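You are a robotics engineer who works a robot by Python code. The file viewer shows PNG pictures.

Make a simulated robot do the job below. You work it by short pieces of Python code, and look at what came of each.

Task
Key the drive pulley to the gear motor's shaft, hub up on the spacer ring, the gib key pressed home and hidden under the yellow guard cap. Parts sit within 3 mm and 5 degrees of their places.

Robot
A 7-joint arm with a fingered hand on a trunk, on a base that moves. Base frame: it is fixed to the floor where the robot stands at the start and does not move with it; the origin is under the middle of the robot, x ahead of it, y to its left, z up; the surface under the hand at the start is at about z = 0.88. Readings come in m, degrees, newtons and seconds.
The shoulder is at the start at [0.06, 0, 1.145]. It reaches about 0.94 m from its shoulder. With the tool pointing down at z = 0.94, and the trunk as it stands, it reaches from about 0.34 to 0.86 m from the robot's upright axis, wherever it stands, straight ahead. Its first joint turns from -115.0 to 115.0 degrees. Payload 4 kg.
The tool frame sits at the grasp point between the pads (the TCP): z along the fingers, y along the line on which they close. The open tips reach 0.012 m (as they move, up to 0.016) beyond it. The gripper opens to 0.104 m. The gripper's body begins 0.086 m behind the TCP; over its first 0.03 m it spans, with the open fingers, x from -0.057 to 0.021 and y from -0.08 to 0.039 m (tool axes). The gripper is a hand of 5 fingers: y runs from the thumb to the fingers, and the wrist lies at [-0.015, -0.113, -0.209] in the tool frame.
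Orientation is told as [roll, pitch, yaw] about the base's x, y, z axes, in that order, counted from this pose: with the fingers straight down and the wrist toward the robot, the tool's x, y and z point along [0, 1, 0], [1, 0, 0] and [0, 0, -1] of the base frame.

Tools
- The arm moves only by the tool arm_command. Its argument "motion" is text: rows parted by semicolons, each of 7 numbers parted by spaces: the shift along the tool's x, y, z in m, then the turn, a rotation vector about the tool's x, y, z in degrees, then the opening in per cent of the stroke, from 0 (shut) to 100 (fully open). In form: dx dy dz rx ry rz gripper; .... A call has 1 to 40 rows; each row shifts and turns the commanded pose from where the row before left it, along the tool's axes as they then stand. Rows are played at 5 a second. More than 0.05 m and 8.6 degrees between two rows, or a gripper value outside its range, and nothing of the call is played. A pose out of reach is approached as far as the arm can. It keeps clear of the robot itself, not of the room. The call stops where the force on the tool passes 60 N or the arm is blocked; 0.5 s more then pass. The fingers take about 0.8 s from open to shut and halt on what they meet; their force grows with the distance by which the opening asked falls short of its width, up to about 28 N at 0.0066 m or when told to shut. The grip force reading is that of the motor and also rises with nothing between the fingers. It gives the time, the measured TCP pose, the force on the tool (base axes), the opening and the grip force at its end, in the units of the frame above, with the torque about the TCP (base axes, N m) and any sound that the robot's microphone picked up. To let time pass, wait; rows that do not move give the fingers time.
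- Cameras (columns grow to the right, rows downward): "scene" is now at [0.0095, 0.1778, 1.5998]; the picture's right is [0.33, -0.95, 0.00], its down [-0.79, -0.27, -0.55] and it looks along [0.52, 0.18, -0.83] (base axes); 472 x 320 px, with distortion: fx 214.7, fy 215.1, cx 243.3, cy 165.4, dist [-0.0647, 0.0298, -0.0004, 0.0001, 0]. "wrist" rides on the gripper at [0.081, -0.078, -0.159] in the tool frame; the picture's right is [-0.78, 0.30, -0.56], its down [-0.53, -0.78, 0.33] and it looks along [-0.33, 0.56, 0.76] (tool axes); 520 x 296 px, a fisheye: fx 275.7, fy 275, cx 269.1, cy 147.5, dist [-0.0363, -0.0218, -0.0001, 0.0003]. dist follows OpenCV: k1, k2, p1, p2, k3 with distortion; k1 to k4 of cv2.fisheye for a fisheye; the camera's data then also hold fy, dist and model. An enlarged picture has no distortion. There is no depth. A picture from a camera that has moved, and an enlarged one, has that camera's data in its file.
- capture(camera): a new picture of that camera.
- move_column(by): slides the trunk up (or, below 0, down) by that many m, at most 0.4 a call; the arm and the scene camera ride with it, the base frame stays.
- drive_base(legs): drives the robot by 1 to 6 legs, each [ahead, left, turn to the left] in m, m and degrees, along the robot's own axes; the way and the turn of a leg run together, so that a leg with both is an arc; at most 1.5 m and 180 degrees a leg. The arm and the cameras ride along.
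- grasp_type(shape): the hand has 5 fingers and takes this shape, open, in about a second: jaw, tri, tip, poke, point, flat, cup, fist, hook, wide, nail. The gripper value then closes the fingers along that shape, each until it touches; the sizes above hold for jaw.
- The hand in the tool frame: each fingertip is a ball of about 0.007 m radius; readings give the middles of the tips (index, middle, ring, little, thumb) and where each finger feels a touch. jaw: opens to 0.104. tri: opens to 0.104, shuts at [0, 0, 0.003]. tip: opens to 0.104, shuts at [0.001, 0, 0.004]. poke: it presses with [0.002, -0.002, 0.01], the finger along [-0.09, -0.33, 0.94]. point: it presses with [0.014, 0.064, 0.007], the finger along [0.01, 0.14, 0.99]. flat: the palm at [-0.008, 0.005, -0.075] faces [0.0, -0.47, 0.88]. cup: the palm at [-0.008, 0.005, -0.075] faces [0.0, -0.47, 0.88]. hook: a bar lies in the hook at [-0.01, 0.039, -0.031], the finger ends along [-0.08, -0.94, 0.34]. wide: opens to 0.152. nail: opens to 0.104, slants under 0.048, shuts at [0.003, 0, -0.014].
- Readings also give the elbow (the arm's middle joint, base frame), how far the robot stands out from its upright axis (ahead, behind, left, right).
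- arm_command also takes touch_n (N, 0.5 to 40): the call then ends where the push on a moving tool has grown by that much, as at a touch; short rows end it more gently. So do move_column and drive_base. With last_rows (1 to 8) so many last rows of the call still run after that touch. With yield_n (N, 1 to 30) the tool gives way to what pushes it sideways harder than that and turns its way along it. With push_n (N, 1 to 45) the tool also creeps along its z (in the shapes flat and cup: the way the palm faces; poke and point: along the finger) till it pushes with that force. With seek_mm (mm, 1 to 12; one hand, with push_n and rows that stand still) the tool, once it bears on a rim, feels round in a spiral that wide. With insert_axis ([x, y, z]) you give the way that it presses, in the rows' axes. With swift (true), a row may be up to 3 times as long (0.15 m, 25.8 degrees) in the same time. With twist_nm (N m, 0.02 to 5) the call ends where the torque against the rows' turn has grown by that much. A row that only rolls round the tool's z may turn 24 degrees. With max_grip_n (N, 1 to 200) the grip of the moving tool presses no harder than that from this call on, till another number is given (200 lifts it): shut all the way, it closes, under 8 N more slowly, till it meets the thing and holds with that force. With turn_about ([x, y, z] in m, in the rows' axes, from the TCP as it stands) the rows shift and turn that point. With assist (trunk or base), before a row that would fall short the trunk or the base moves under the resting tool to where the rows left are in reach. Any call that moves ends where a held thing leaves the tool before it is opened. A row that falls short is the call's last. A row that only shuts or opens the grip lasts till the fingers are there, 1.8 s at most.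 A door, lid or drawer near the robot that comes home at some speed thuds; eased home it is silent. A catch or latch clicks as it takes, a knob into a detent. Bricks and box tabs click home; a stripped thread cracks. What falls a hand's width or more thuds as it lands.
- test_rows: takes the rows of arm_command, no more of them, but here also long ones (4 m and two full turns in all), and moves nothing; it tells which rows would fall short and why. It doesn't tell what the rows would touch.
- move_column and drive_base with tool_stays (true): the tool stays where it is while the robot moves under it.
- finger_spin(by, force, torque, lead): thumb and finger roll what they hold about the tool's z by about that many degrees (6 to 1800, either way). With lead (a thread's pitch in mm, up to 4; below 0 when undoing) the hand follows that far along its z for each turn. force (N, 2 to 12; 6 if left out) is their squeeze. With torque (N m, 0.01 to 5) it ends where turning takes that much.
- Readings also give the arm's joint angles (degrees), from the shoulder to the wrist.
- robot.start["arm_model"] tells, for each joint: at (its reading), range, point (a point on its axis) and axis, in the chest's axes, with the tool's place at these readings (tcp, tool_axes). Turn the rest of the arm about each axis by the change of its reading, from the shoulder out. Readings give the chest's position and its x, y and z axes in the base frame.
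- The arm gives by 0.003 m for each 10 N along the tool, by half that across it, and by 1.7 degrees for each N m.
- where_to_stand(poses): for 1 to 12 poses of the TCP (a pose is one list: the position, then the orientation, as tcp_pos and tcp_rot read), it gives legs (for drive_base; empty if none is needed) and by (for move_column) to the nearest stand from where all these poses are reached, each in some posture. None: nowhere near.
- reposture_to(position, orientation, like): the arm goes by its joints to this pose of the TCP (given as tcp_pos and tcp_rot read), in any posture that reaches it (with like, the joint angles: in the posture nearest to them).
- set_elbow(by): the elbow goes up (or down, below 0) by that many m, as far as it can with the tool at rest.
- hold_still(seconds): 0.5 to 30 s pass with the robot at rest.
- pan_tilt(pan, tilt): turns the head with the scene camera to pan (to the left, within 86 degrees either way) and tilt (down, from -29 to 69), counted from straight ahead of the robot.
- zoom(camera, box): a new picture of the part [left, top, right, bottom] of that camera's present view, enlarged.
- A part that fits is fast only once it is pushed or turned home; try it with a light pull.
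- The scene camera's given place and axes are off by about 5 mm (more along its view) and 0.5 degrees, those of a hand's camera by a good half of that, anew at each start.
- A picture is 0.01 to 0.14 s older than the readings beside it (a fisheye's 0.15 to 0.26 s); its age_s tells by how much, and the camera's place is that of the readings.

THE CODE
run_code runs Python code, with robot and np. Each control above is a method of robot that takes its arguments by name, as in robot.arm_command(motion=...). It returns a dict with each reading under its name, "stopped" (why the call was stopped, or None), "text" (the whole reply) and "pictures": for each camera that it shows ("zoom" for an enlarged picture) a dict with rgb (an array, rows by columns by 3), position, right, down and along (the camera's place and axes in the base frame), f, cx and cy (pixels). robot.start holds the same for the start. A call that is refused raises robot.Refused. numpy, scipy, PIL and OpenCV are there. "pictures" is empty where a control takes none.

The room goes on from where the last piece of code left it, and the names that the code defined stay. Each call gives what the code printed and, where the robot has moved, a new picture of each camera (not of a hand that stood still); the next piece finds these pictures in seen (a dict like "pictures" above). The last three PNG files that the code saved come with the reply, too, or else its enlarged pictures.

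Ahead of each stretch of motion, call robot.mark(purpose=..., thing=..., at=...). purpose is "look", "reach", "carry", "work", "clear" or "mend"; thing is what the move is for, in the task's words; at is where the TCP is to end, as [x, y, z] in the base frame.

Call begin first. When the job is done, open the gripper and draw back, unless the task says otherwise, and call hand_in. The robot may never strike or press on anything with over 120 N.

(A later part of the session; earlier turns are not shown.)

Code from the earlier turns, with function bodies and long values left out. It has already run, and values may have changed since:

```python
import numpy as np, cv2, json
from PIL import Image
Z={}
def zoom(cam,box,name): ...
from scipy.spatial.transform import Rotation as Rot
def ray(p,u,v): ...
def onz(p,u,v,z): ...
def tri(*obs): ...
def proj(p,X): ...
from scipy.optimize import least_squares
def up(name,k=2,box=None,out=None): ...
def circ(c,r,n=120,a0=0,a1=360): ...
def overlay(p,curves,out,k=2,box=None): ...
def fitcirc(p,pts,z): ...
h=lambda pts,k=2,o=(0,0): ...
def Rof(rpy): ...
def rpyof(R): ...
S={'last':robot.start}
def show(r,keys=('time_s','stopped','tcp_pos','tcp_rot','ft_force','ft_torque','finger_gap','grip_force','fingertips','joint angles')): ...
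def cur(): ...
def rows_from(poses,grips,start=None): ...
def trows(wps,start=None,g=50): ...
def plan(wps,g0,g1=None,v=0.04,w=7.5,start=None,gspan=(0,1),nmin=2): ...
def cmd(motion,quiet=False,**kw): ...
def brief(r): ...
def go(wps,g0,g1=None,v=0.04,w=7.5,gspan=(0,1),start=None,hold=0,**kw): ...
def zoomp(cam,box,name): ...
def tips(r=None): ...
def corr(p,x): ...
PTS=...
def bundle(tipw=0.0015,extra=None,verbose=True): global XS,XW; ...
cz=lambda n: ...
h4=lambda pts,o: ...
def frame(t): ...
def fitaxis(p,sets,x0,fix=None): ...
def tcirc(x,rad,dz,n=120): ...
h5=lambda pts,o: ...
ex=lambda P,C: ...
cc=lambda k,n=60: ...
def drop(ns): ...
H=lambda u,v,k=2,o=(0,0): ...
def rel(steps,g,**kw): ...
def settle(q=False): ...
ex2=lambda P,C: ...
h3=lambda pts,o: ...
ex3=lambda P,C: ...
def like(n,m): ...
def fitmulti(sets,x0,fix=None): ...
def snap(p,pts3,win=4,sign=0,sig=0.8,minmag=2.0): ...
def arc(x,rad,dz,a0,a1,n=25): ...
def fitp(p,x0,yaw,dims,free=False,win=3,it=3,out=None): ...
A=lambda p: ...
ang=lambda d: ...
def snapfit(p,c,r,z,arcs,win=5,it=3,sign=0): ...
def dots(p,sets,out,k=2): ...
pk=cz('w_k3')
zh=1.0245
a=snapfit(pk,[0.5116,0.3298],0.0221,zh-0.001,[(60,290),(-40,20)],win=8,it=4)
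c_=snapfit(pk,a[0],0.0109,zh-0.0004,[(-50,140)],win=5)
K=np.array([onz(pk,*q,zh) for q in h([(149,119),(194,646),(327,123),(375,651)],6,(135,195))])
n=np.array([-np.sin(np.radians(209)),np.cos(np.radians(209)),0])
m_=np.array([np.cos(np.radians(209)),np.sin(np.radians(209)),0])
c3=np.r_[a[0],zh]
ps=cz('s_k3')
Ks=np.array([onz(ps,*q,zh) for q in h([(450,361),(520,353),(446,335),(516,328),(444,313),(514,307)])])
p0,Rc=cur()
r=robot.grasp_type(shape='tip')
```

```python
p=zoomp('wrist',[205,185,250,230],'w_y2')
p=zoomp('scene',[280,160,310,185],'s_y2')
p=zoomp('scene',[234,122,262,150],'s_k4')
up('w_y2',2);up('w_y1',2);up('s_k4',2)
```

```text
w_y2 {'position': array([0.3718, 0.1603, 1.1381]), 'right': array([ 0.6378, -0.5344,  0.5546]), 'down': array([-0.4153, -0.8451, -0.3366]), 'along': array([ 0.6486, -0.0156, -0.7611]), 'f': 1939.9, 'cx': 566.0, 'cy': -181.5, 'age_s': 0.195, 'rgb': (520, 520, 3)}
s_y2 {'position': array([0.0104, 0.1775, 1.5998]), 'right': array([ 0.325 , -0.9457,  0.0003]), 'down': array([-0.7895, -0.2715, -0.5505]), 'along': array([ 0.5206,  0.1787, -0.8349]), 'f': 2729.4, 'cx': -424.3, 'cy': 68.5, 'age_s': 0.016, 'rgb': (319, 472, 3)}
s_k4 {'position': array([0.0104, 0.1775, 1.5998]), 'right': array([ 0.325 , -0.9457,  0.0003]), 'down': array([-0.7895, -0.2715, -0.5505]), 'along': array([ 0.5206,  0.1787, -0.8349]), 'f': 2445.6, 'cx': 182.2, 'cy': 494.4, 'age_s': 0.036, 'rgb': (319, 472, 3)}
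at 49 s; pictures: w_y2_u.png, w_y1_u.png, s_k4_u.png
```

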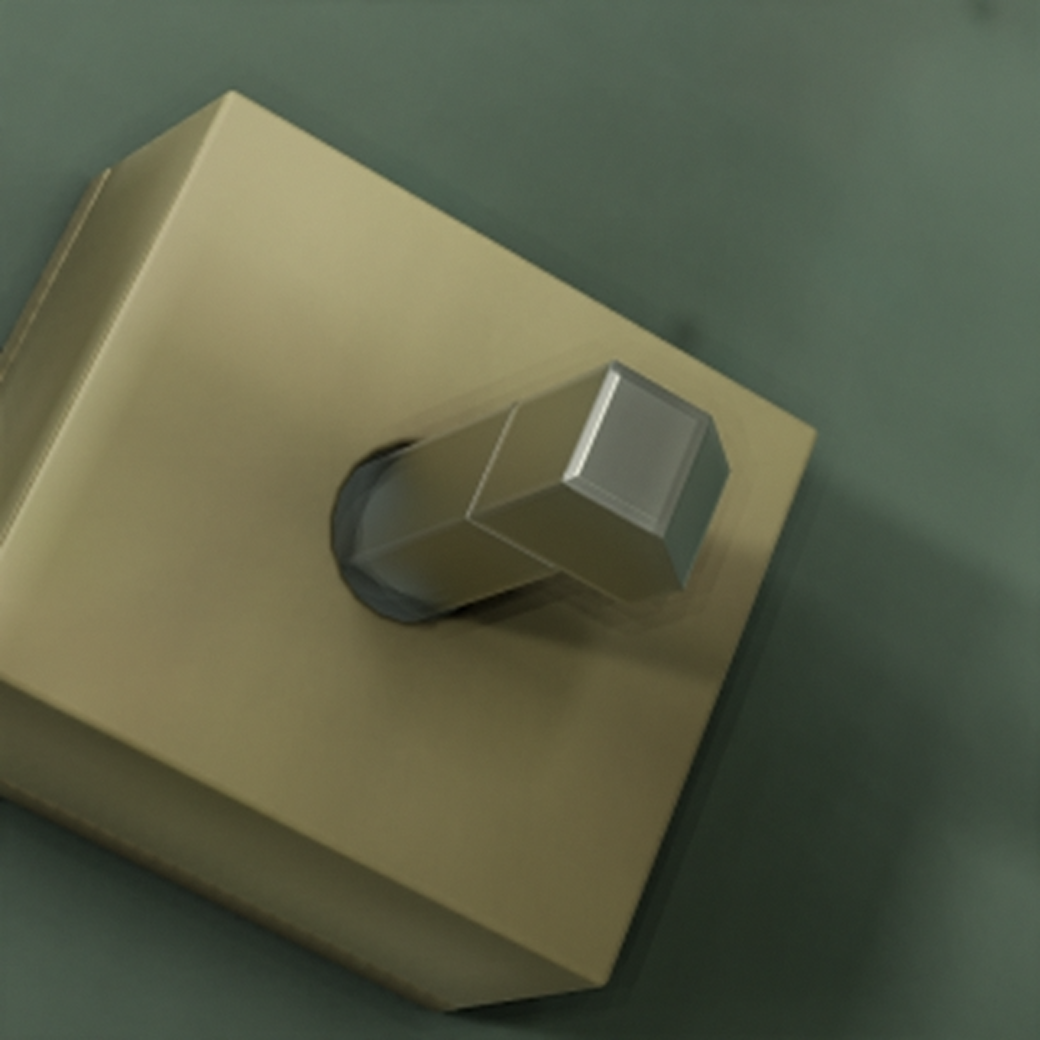

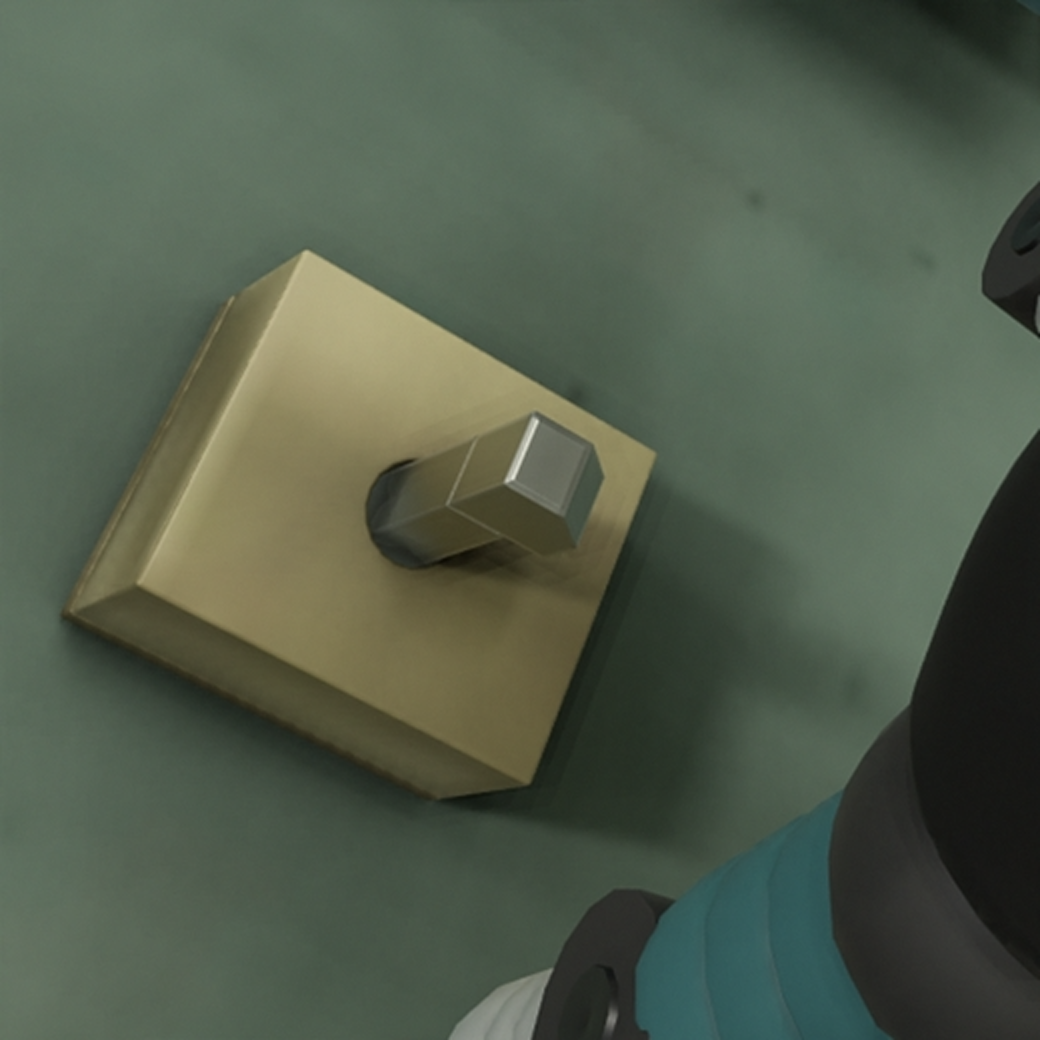

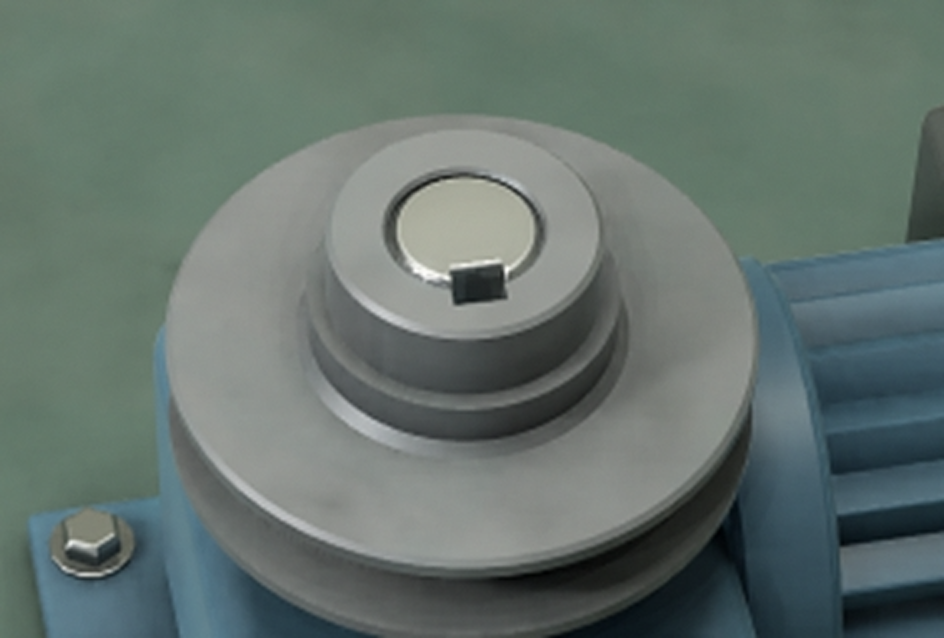

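```python
S3=lambda u,v:H(u,v,3,(100,60));W5=lambda u,v:H(u,v,5,(220,190))
PTS['k_tbf']=[('w_y2',*H(613,361)),('s_key2',*S3(401,83)),('w_key',*W5(348,163))]
PTS['k_tbn']=[('w_y2',*H(563,482)),('s_key2',*S3(427,148)),('w_key',*W5(348,335))]
PTS['k_ubn']=[('w_y2',*H(467,517)),('s_key2',*S3(402,218)),('w_key',*W5(268,367))]
PTS['k_ubf']=[('w_y2',*H(518,401)),('s_key2',*S3(380,161)),('w_key',*W5(268,197))]
PTS['k_ntn']=[('w_y2',*H(683,590)),('s_key2',*S3(532,163)),('w_key',*W5(571,333))]
PTS['k_sfn']=[('w_y2',*H(556,566)),('s_key2',*S3(467,210))]
PTS['keytop']+=[('w_y2',*H(640,447))]
PTS['b1']+=[('w_y2',*H(232,90))];PTS['b3']+=[('w_y2',*H(606,986))];PTS['b4']+=[('w_y2',*H(818,430))]
Z['w_y1']['position']=Z['w_y2']['position']
PTS['b2']+=[('w_y1',*H(137,585))];PTS['T_b5']+=[('w_y1',*H(61,616))]
P,C,cam=bundle(extra=ex3,verbose=False);print(XW[:3],np.degrees(XW[3:]),XS[:3],np.degrees(XS[3:]))
e1=np.array([np.cos(np.radians(29)),np.sin(np.radians(29)),0]);e2=np.array([np.sin(np.radians(29)),-np.cos(np.radians(29)),0]);E=np.array([e1,e2,[0,0,1]])
for k in P:
    if k.startswith(('k_','keytop','b1','b2','b3','b4')): print(k,P[k],(E@(P[k]-P['keytop'])*1000).round(1))
print('shaft',C['shaft'])
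print('yaw',ang(P['k_tbf']-P['k_tbn']),ang(P['k_ubf']-P['k_ubn']),ang(P['b1']-P['b2']))
pk=cam['w_y2']
# the shank's back near edge, down to the block
def onplane(p,u,v,X0,nrm):
    o,d=ray(p,u,v);return o+d*((X0-o)@nrm)/(d@nrm)
for q in [(355,558),(467,517),(563,482),(628,608),(683,590),(664,537),(556,566),(440,617)]:
    print(q,(E@(onplane(pk,*H(*q),P['k_ubn'],e1)-P['keytop'])*1000).round(1))
print(fitcirc(pk,h([(331,520),(350,468),(400,441),(345,580),(400,623),(440,619)]),P['b1'][2]))
```

```text
[ 0.0002  0.0007 -0.0024] [-0.3218  0.163   0.067 ] [-0.0017  0.0018 -0.0017] [0.1977 0.2548 0.3268]
keytop [0.4788 0.1297 0.9364] [0. 0. 0.]
b1 [0.4842 0.16   0.9059] [ 19.5 -23.9 -30.5]
b2 [0.4499 0.141  0.905 ] [-19.8 -23.9 -31.4]
b3 [0.4728 0.0994 0.9057] [-20.   23.6 -30.8]
b4 [0.5075 0.1185 0.9054] [ 19.7  23.7 -31. ]
k_tbf [0.4804 0.1347 0.9361] [ 3.9 -3.6 -0.3]
k_tbn [0.4736 0.1309 0.9361] [-3.9 -3.5 -0.3]
k_ubn [0.4734 0.131  0.9238] [ -4.1  -3.7 -12.6]
k_ubf [0.4806 0.1346 0.9228] [  4.   -3.3 -13.7]
k_ntn [0.4792 0.1205 0.9305] [-4.1  8.2 -5.9]
k_sfn [0.477  0.1251 0.9229] [ -3.8   3.1 -13.6]
shaft [0.5106 0.3301 1.0242 0.0119]
yaw 29.407691324574486 26.32133704915769 29.025150138310906
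(355, 558) [ -4.1  -3.8 -29. ]
(467, 517) [ -4.1  -3.7 -12.7]
(563, 482) [-4.1 -3.6  0.1]
(628, 608) [ -4.1   8.2 -13. ]
(683, 590) [-4.1  8.2 -5.7]
(664, 537) [-4.1  3.3  0.3]
(556, 566) [ -4.1   2.7 -12.7]
(440, 617) [ -4.1   3.8 -31.3]
(array([0.4784, 0.1299, 0.0058]), np.float64(9.050471951530404e-05))
at 49 s; pictures: none, as the robot has not moved
```

```python
S['last']=robot.capture(camera='wrist') if False else S['last']
t=P['keytop']+e2*0.0008;t[2]=0.9332
r=go([((t[0],t[1],0.955),(0,0,29)),(t,(0,0,29))],100,22,v=0.015,gspan=(0,0.7),quiet=True)
settle()
print('err',t-np.array(S['last']['tcp_pos']))
print((E@(tips()[[0,4]]-P['keytop']).T*1000).T.round(1))
p=zoomp('wrist',[225,155,295,230],'w_y3');up('w_y3',2)
p=zoomp('scene',[280,155,310,185],'s_y3')
```

```text
rows 5
time_s: 53.2
tcp_pos: [0.4762, 0.1282, 0.9321]
tcp_rot: [-0.2, 0.2, 28.8]
ft_force: [0.4, -1.2, -0.8]
mean force: [-0.36, 0.21, 0.44]
ft_torque: [0.03, -0.01, 0.01]
finger_gap: 0.0207
grip_force: 0.1
fingertips: [[0.0005, 0.018, 0.0041], [-0.0075, -0.0037, -0.0477], [-0.0248, -0.0073, -0.0547], [-0.0359, -0.0077, -0.0617], [-0.0003, -0.0191, 0.0029]]
joint angles: [19.8, 33.5, 34.8, 124.0, 29.8, -8.4, -55.2]
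err [0.003  0.0008 0.0011]
[[ 15.   -0.4  -8.5]
 [-22.1   0.3  -7.2]]
w_y3 {'position': array([0.3695, 0.1613, 1.0922]), 'right': array([ 0.6334, -0.5354,  0.5587]), 'down': array([-0.4231, -0.8441, -0.3292]), 'along': array([ 0.6479, -0.0279, -0.7612]), 'f': 1814.4, 'cx': 323.0, 'cy': -49.3, 'age_s': 0.202, 'rgb': (520, 520, 3)}
s_y3 {'position': array([0.0106, 0.1774, 1.5999]), 'right': array([ 0.325 , -0.9457,  0.0002]), 'down': array([-0.7896, -0.2715, -0.5504]), 'along': array([ 0.5205,  0.1787, -0.8349]), 'f': 2271.9, 'cx': -314.1, 'cy': 110.4, 'age_s': 0.038, 'rgb': (319, 472, 3)}
at 54 s; pictures: scene, wrist, w_y3.png, w_y3_u.png, s_y3.png
```

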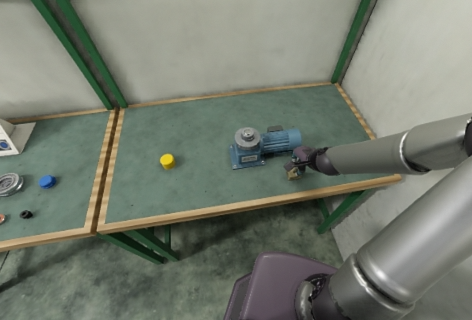

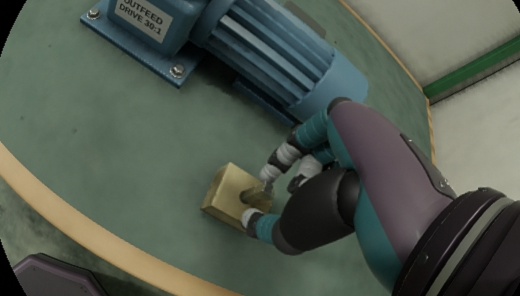

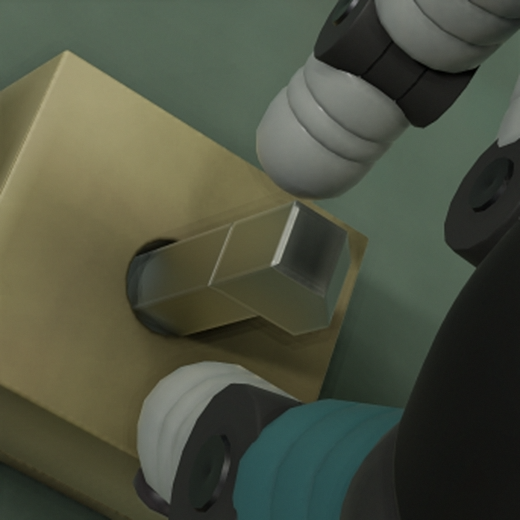

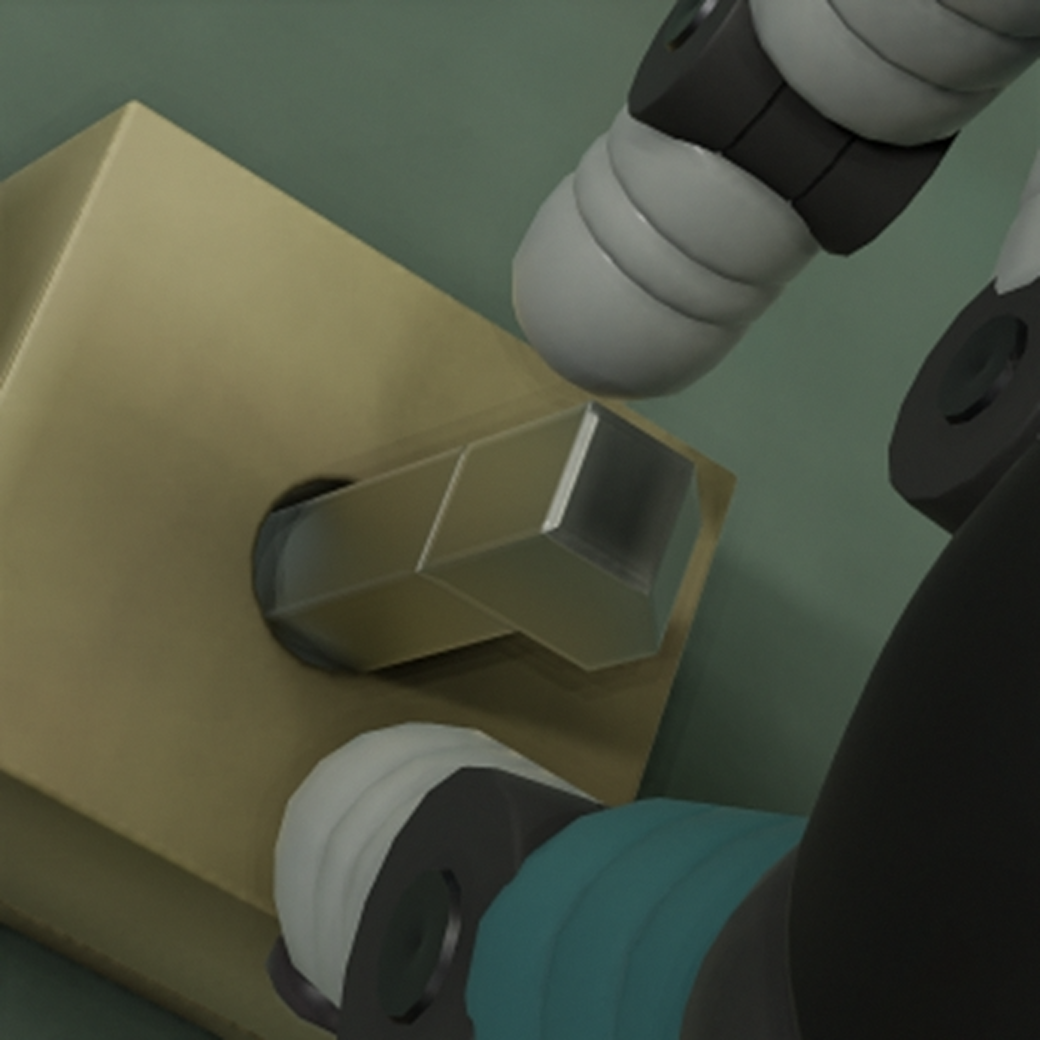

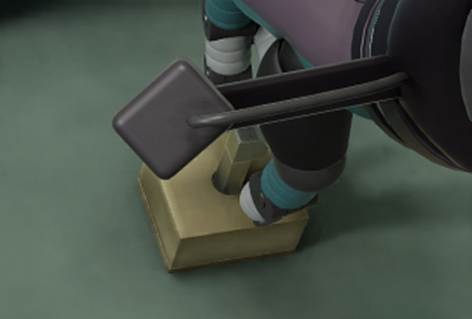

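```python
pk=cz('w_y3')
for k,q in (('k_tbf',(592,402)),('k_tbn',(543,532)),('k_ubn',(417,571)),('k_ubf',(466,445)),('b1',(134,100)),('b4',(737,476))):
    print(k,(proj(pk,P[k])[0]+.5)*2,q,(E@(onz(pk,*H(*q),P[k][2])-P[k])*1000).round(2))
T=tips()[[0,4]];print((proj(pk,T)+.5)*2)
def ball(c,r,p,n=60):
    d=c-p['position'];d/=np.linalg.norm(d);a=np.cross(d,[0,0,1]);a/=np.linalg.norm(a);b=np.cross(d,a)
    t=np.linspace(0,2*np.pi,n);return c+r*(np.outer(np.cos(t),a)+np.outer(np.sin(t),b))
overlay(pk,[ball(T[0],0.007,pk),ball(T[1],0.007,pk)],'ov.png')
```

```text
k_tbf [582.5277 373.1809] (592, 402) [-1.18  1.14  0.  ]
k_tbn [537.9662 501.3678] (543, 532) [-1.37  0.91  0.  ]
k_ubn [413.2798 547.0557] (417, 571) [-1.12  0.75  0.  ]
k_ubf [456.1244 427.2606] (466, 445) [-0.64  0.99  0.  ]
b1 [122.794  101.3255] (134, 100) [0.47 0.65 0.  ]
b4 [725.9203 476.1013] (737, 476) [0.42 0.83 0.  ]
[[606.6647 266.3701]
 [415.7055 871.8871]]
at 54 s; pictures: ov.png
```

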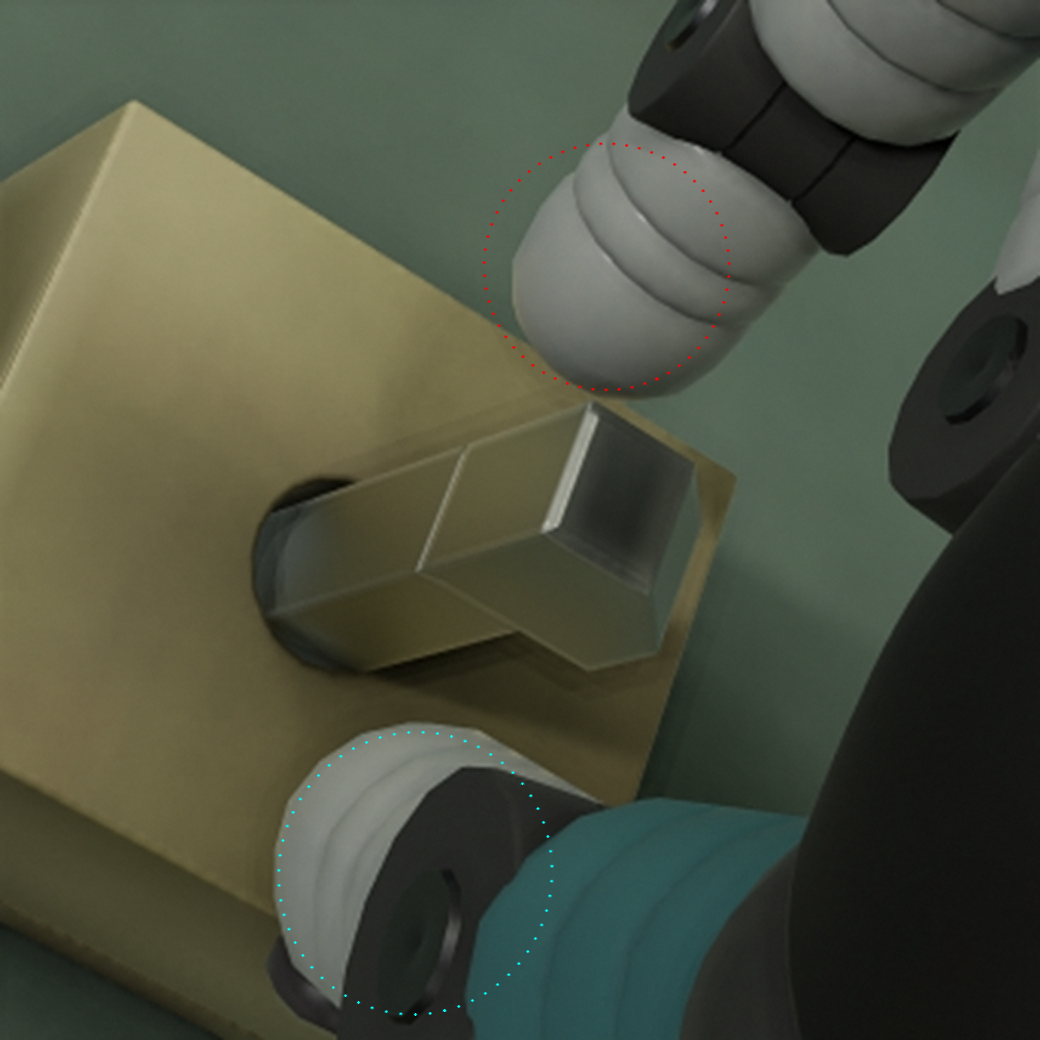

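```python
d=e1*0.0032+e2*0.0008+np.array([0,0,0.0008])
r=rel([d,(0,0,0),(0,0,0),(0,0,0),(0,0,0)],[22,18,12,6,0],max_grip_n=16)
p=zoomp('wrist',[225,155,295,230],'w_y4');up('w_y4',2)
```

```text
time_s: 56.4
tcp_pos: [0.4803, 0.1271, 0.9329]
tcp_rot: [-0.2, 0.1, 28.8]
ft_force: [-0.4, 1.3, 0.8]
mean force: [0.16, 0.0, 0.01]
ft_torque: [-0.03, -0.01, 0.0]
finger_gap: 0.0134
grip_force: 15.5
fingertips: [[0.0042, 0.0087, 0.0023], [-0.0089, -0.0041, -0.0573], [-0.025, -0.0074, -0.0634], [-0.0364, -0.007, -0.0695], [-0.0001, -0.0079, 0.0007]]
touch: [[0.0027, 0.0054, 0.0021], -, -, -, [0.0012, -0.003, 0.0008]]
joint angles: [19.2, 33.5, 34.2, 123.3, 30.0, -8.0, -55.2]
joints allow a turn about the tool's z of: [350.0, -210.0]
w_y4 {'position': array([0.3724, 0.1622, 1.093 ]), 'right': array([ 0.6326, -0.5367,  0.5582]), 'down': array([-0.4244, -0.8432, -0.3298]), 'along': array([ 0.6477, -0.0283, -0.7613]), 'f': 1814.4, 'cx': 323.0, 'cy': -49.3, 'age_s': 0.192, 'rgb': (520, 520, 3)}
at 56 s; pictures: scene, wrist, w_y4.png, w_y4_u.png
```

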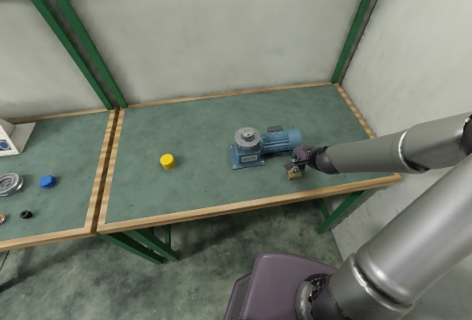

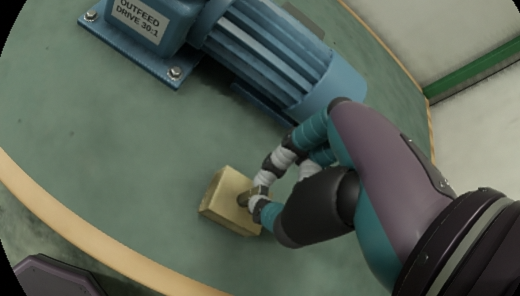

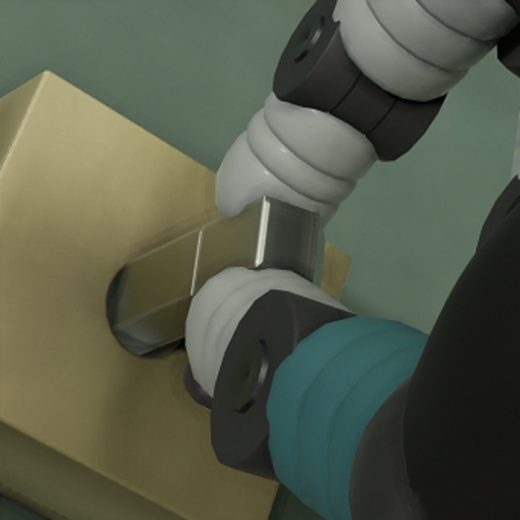

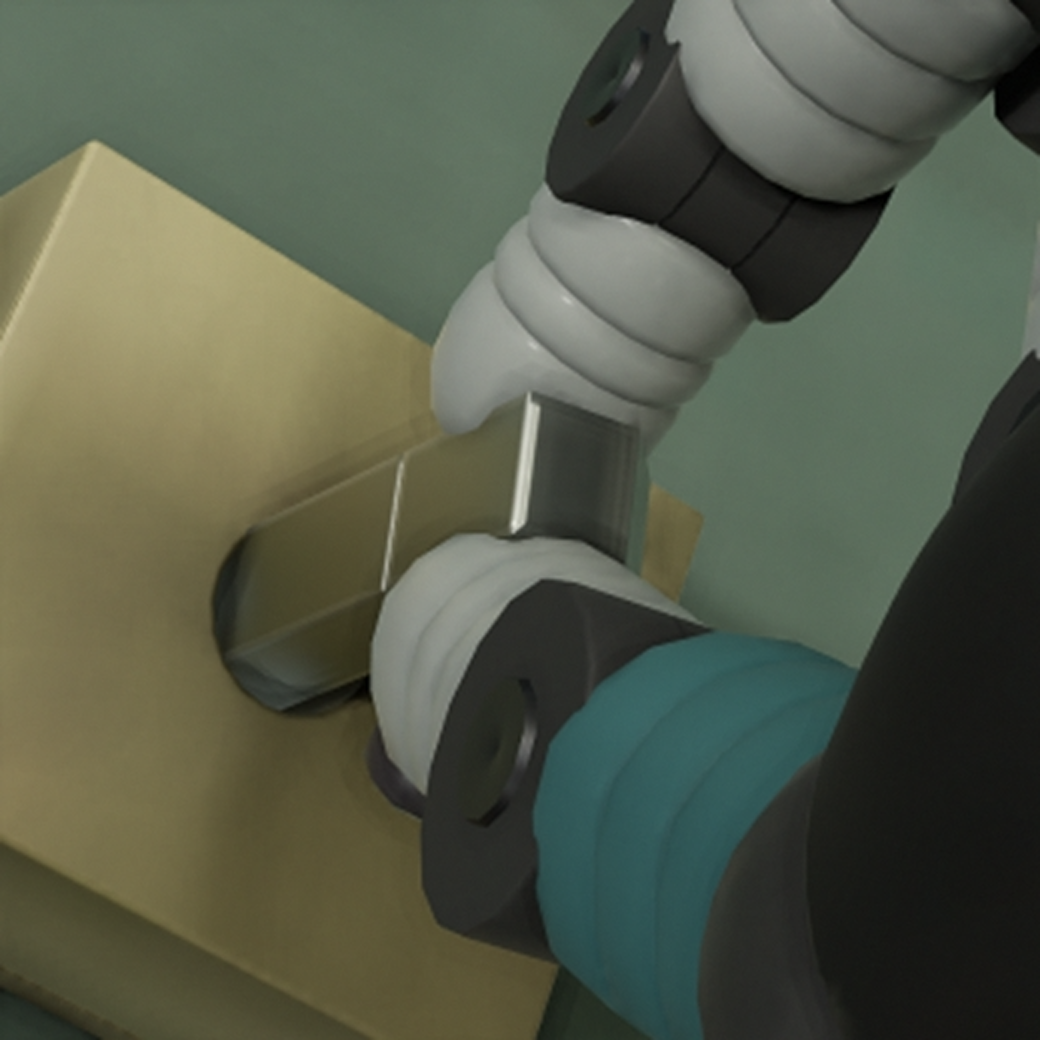

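```python
def keyR(x): return frame(x[3:5])@Rot.from_euler('z',x[5]).as_matrix()@np.array([[1,0,0],[0,-1,0],[0,0,1.]]).T
def kp(x,q): return x[:3]+(np.atleast_2d(q)*1e-3)@keyR(x).T
KM={'tbf':(4,-3.6,-0.3),'tbn':(-4,-3.6,-0.3),'ubf':(4,-3.6,-13),'ubn':(-4,-3.6,-13),'tff':(4,3.3,0),'tfn':(-4,3.3,0),'ntn':(-4,8.2,-5.8),'nbn':(-4,8.2,-13),'ntf':(4,8.2,-5.8),'nbf':(4,8.2,-13)}
KL={'bf':((4,-3.6,-13),(4,-3.6,-50)),'bn':((-4,-3.6,-13),(-4,-3.6,-50)),'fn':((-4,3.2,-13),(-4,3.2,-50)),'ff':((4,3.2,-13),(4,3.2,-50))}
def fitkey(obs,x0,prior=None):
    def res(x):
        r=[]
        for p,k,uv,sg in obs:
            if isinstance(k,str) and k in KL:
                a,b=proj(p,kp(x,KL[k]));d=(b-a)/np.linalg.norm(b-a);w=np.array(uv)-a;r.append((d[0]*w[1]-d[1]*w[0])/sg)
            else: r+=list((proj(p,kp(x,KM[k] if isinstance(k,str) else k))[0]-uv)/sg)
        if prior: r+=list(prior(x))
        return np.array(r)
    s=least_squares(res,x0,x_scale=[1e-3]*3+[0.02]*3);sd=np.sqrt(np.diag(np.linalg.inv(s.jac.T@s.jac)))
    print('key top',s.x[:3],'tilt,yaw',np.degrees(s.x[3:]),'sd',sd[:3],np.degrees(sd[3:]),'max',np.abs(s.fun).max())
    return s.x
def keyedges(x,L=50):
    E_=[(KM[a],KM[b]) for a,b in(('tbf','tbn'),('ubf','ubn'),('tbf','ubf'),('tbn','ubn'),('tbf','tff'),('tbn','tfn'),('tff','tfn'),('tfn','ntn'),('ntn','nbn'),('nbn','ubn'),('tff','ntf'),('ntf','nbf'),('ntf','ntn'))]+[(a,(b[0],b[1],-L)) for a,b in KL.values()]
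    return np.concatenate([kp(x,np.linspace(a,b,14)) for a,b in E_])
pk=cz('w_y4')
ob=[(pk,k,H(*q),1) for k,q in(('tbf',(528,393)),('tbn',(510,532)),('ubf',(402,459)),('ubn',(384,591)),('tff',(640,425)),('bf',(250,530)),('bn',(228,657)),('fn',(285,707)),('fn',(370,672)))]
xk=fitkey(ob,np.r_[P['keytop'],0,0,np.radians(40)],prior=lambda x:[(x[2]-0.9364)/0.0005])
overlay(pk,[keyedges(xk)],'ov.png')
settle()
p=zoomp('wrist',[225,155,295,230],'w_y5')
print(np.abs(Z['w_y5']['rgb'].astype(int)-Z['w_y4']['rgb']).mean())
```

```text
key top [0.4798 0.131  0.9363] tilt,yaw [-1.5474  3.0457 40.9194] sd [0.0003 0.0001 0.0005] [0.2047 0.5644 0.5682] max 2.623881978764018
time_s: 56.9
tcp_pos: [0.4803, 0.1271, 0.9329]
tcp_rot: [-0.2, 0.1, 28.9]
ft_force: [-0.7, 0.4, 1.2]
mean force: [0.13, 0.19, 0.17]
ft_torque: [-0.05, 0.01, 0.01]
finger_gap: 0.0133
grip_force: 16.5
fingertips: [[0.0042, 0.0087, 0.0023], [-0.0081, -0.003, -0.0592], [-0.0255, -0.0057, -0.065], [-0.037, -0.0068, -0.0711], [0.0017, -0.0078, 0.0005]]
touch: [[0.0037, 0.0052, 0.0013], -, -, -, [0.0021, -0.0028, 0.0015]]
joint angles: [19.2, 33.5, 34.2, 123.3, 30.0, -8.0, -55.2]
w_y5 {'position': array([0.3724, 0.1622, 1.093 ]), 'right': array([ 0.6327, -0.5367,  0.5582]), 'down': array([-0.4244, -0.8432, -0.3298]), 'along': array([ 0.6477, -0.0283, -0.7614]), 'f': 1814.4, 'cx': 323.0, 'cy': -49.3, 'age_s': 0.2, 'rgb': (520, 520, 3)}
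6.666968688362919
at 57 s; pictures: scene, wrist, ov.png, w_y5.png
```

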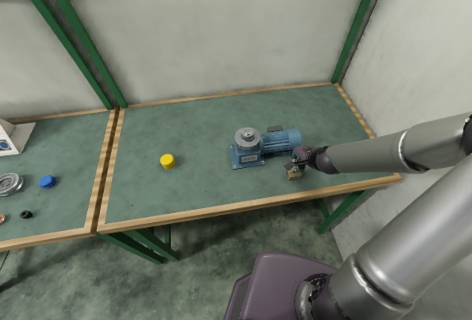

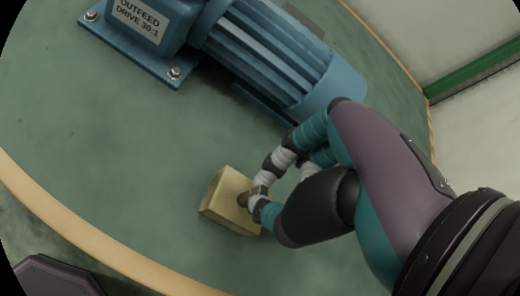

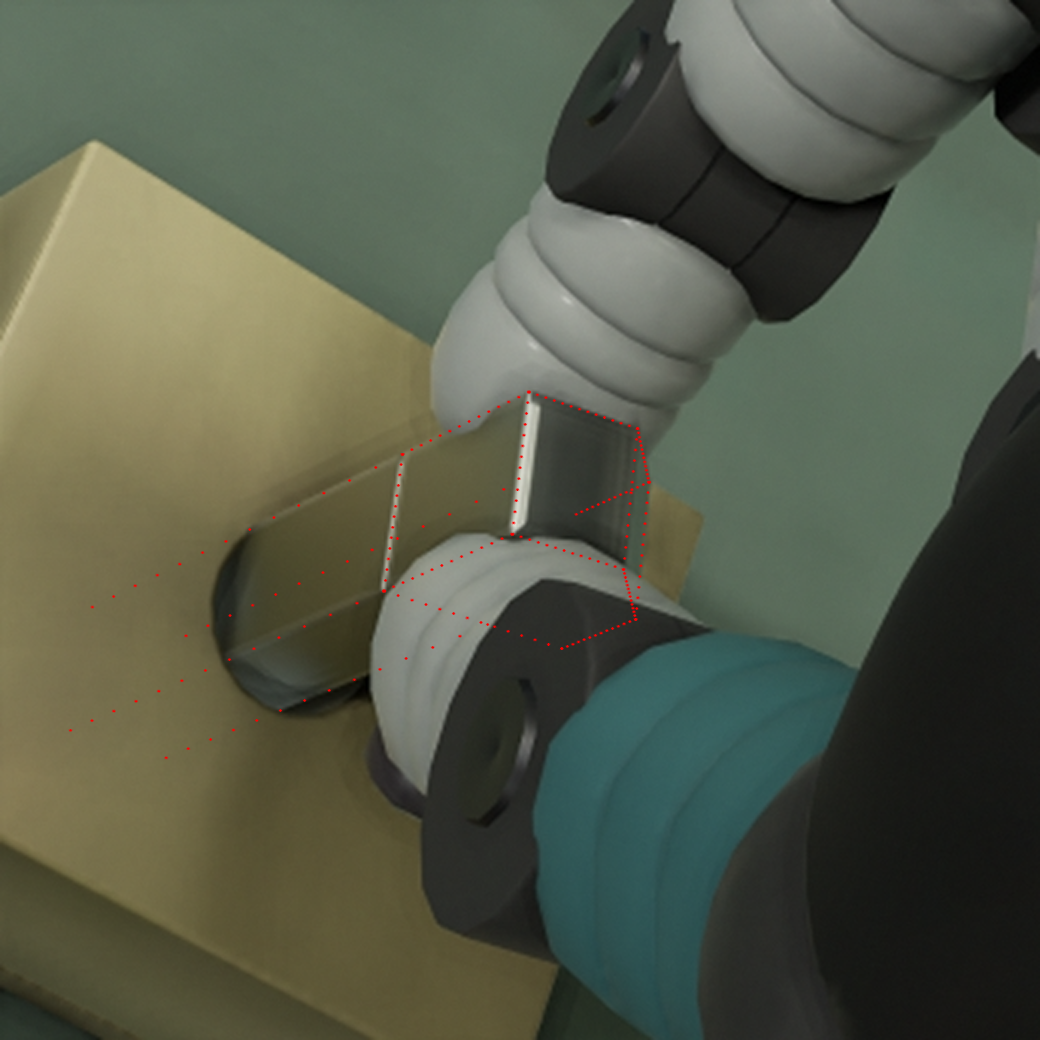

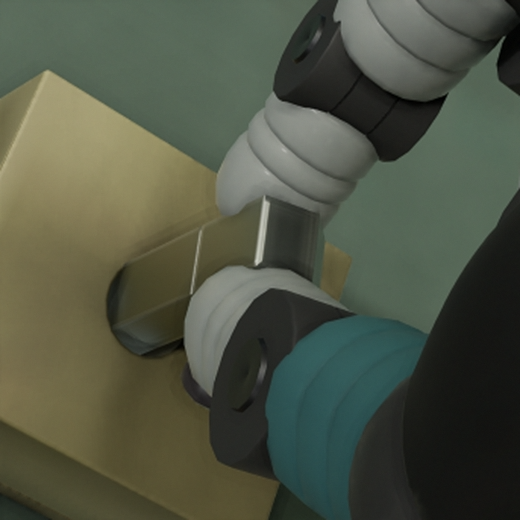

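```python
robot.mark(purpose='carry',thing='gib key',at=[0.502,0.324,1.04])
r=rel([(0.0001,0.0001,0.004),(0.0003,0.0001,0.008),(0.0003,0.0002,0.01),(0,0,0.012),(0,0,0.012)],0)
p=zoomp('wrist',[215,165,290,235],'w_y6');up('w_y6',2)
p=zoomp('scene',[278,152,312,185],'s_y6')
```

```text
time_s: 58.6
tcp_pos: [0.4825, 0.1296, 0.9792]
tcp_rot: [-0.2, 0.2, 28.8]
ft_force: [1.0, 0.0, 0.0]
ft_torque: [0.01, 0.0, -0.02]
finger_gap: 0.012
grip_force: 15.9
fingertips: [[0.0033, 0.0084, 0.0024], [-0.0081, -0.003, -0.0592], [-0.0252, -0.0037, -0.0667], [-0.037, -0.0068, -0.0711], [0.0029, -0.008, 0.0005]]
touch: [[0.0031, 0.005, 0.0023], -, -, -, [0.0026, -0.0025, 0.0024]]
joint angles: [14.5, 23.7, 28.6, 122.5, 33.0, 1.6, -53.1]
joints allow a turn about the tool's z of: [10.0, -200.0]
w_y6 {'position': array([0.3744, 0.1622, 1.1387]), 'right': array([ 0.6336, -0.5365,  0.5574]), 'down': array([-0.4241, -0.8435, -0.3297]), 'along': array([ 0.647 , -0.0276, -0.7619]), 'f': 1814.4, 'cx': 376.2, 'cy': -102.9, 'age_s': 0.193, 'rgb': (520, 520, 3)}
s_y6 {'position': array([0.0105, 0.1776, 1.5998]), 'right': array([ 0.325 , -0.9457,  0.0003]), 'down': array([-0.7895, -0.2715, -0.5504]), 'along': array([ 0.5206,  0.1787, -0.8349]), 'f': 2066.4, 'cx': -264.3, 'cy': 129.3, 'age_s': 0.039, 'rgb': (319, 472, 3)}
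at 59 s; pictures: scene, wrist, w_y6.png, w_y6_u.png, s_y6.png
```

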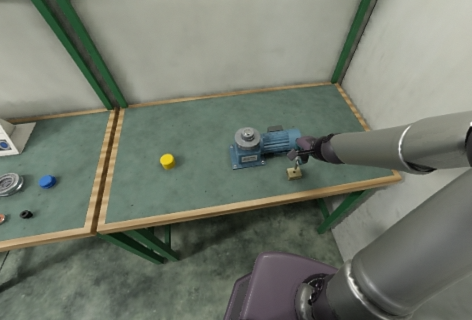

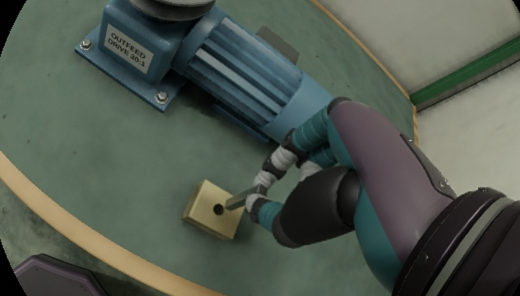

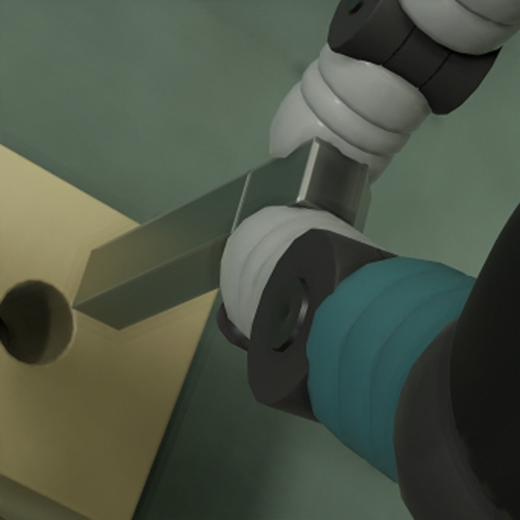

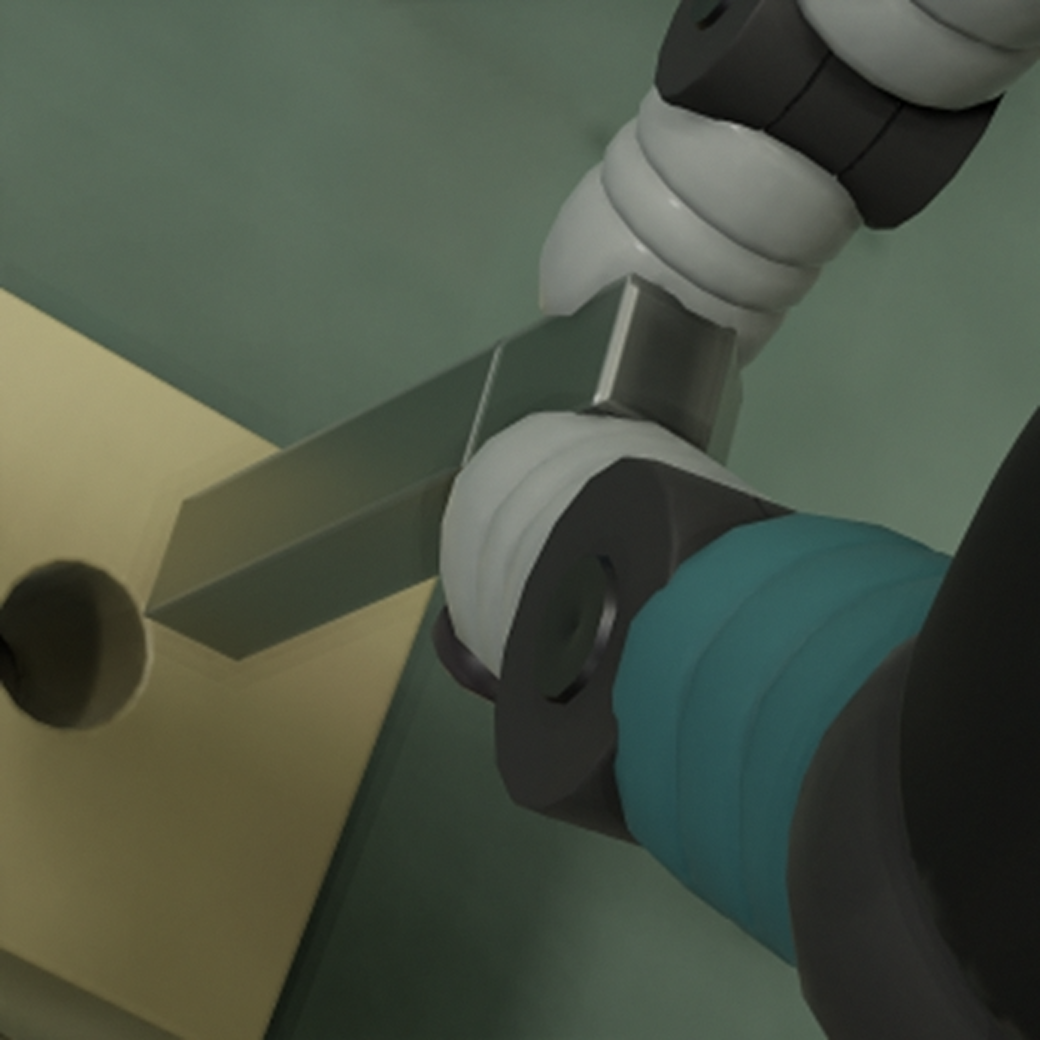

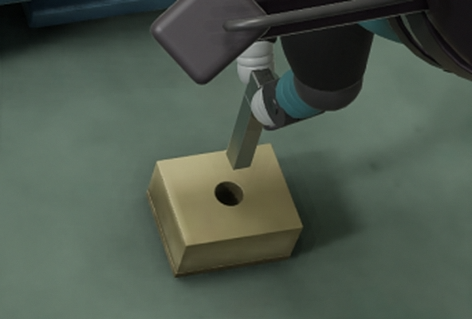

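```python
p=zoomp('scene',[286,154,304,174],'s_y7');up('s_y7',3,box=[130,0,340,319])
p=zoomp('wrist',[220,172,275,222],'w_y7');up('w_y7',2)
```

```text
s_y7 {'position': array([0.0105, 0.1776, 1.5998]), 'right': array([ 0.325 , -0.9457,  0.0003]), 'down': array([-0.7895, -0.2715, -0.5504]), 'along': array([ 0.5206,  0.1787, -0.8349]), 'f': 3198.9, 'cx': -537.8, 'cy': 180.4, 'age_s': 0.039, 'rgb': (319, 472, 3)}
w_y7 {'position': array([0.3744, 0.1622, 1.1387]), 'right': array([ 0.6336, -0.5365,  0.5574]), 'down': array([-0.4241, -0.8435, -0.3297]), 'along': array([ 0.647 , -0.0276, -0.7619]), 'f': 1939.9, 'cx': 418.2, 'cy': -100.3, 'age_s': 0.193, 'rgb': (520, 520, 3)}
at 59 s; pictures: s_y7_u.png, w_y7.png, w_y7_u.png
```

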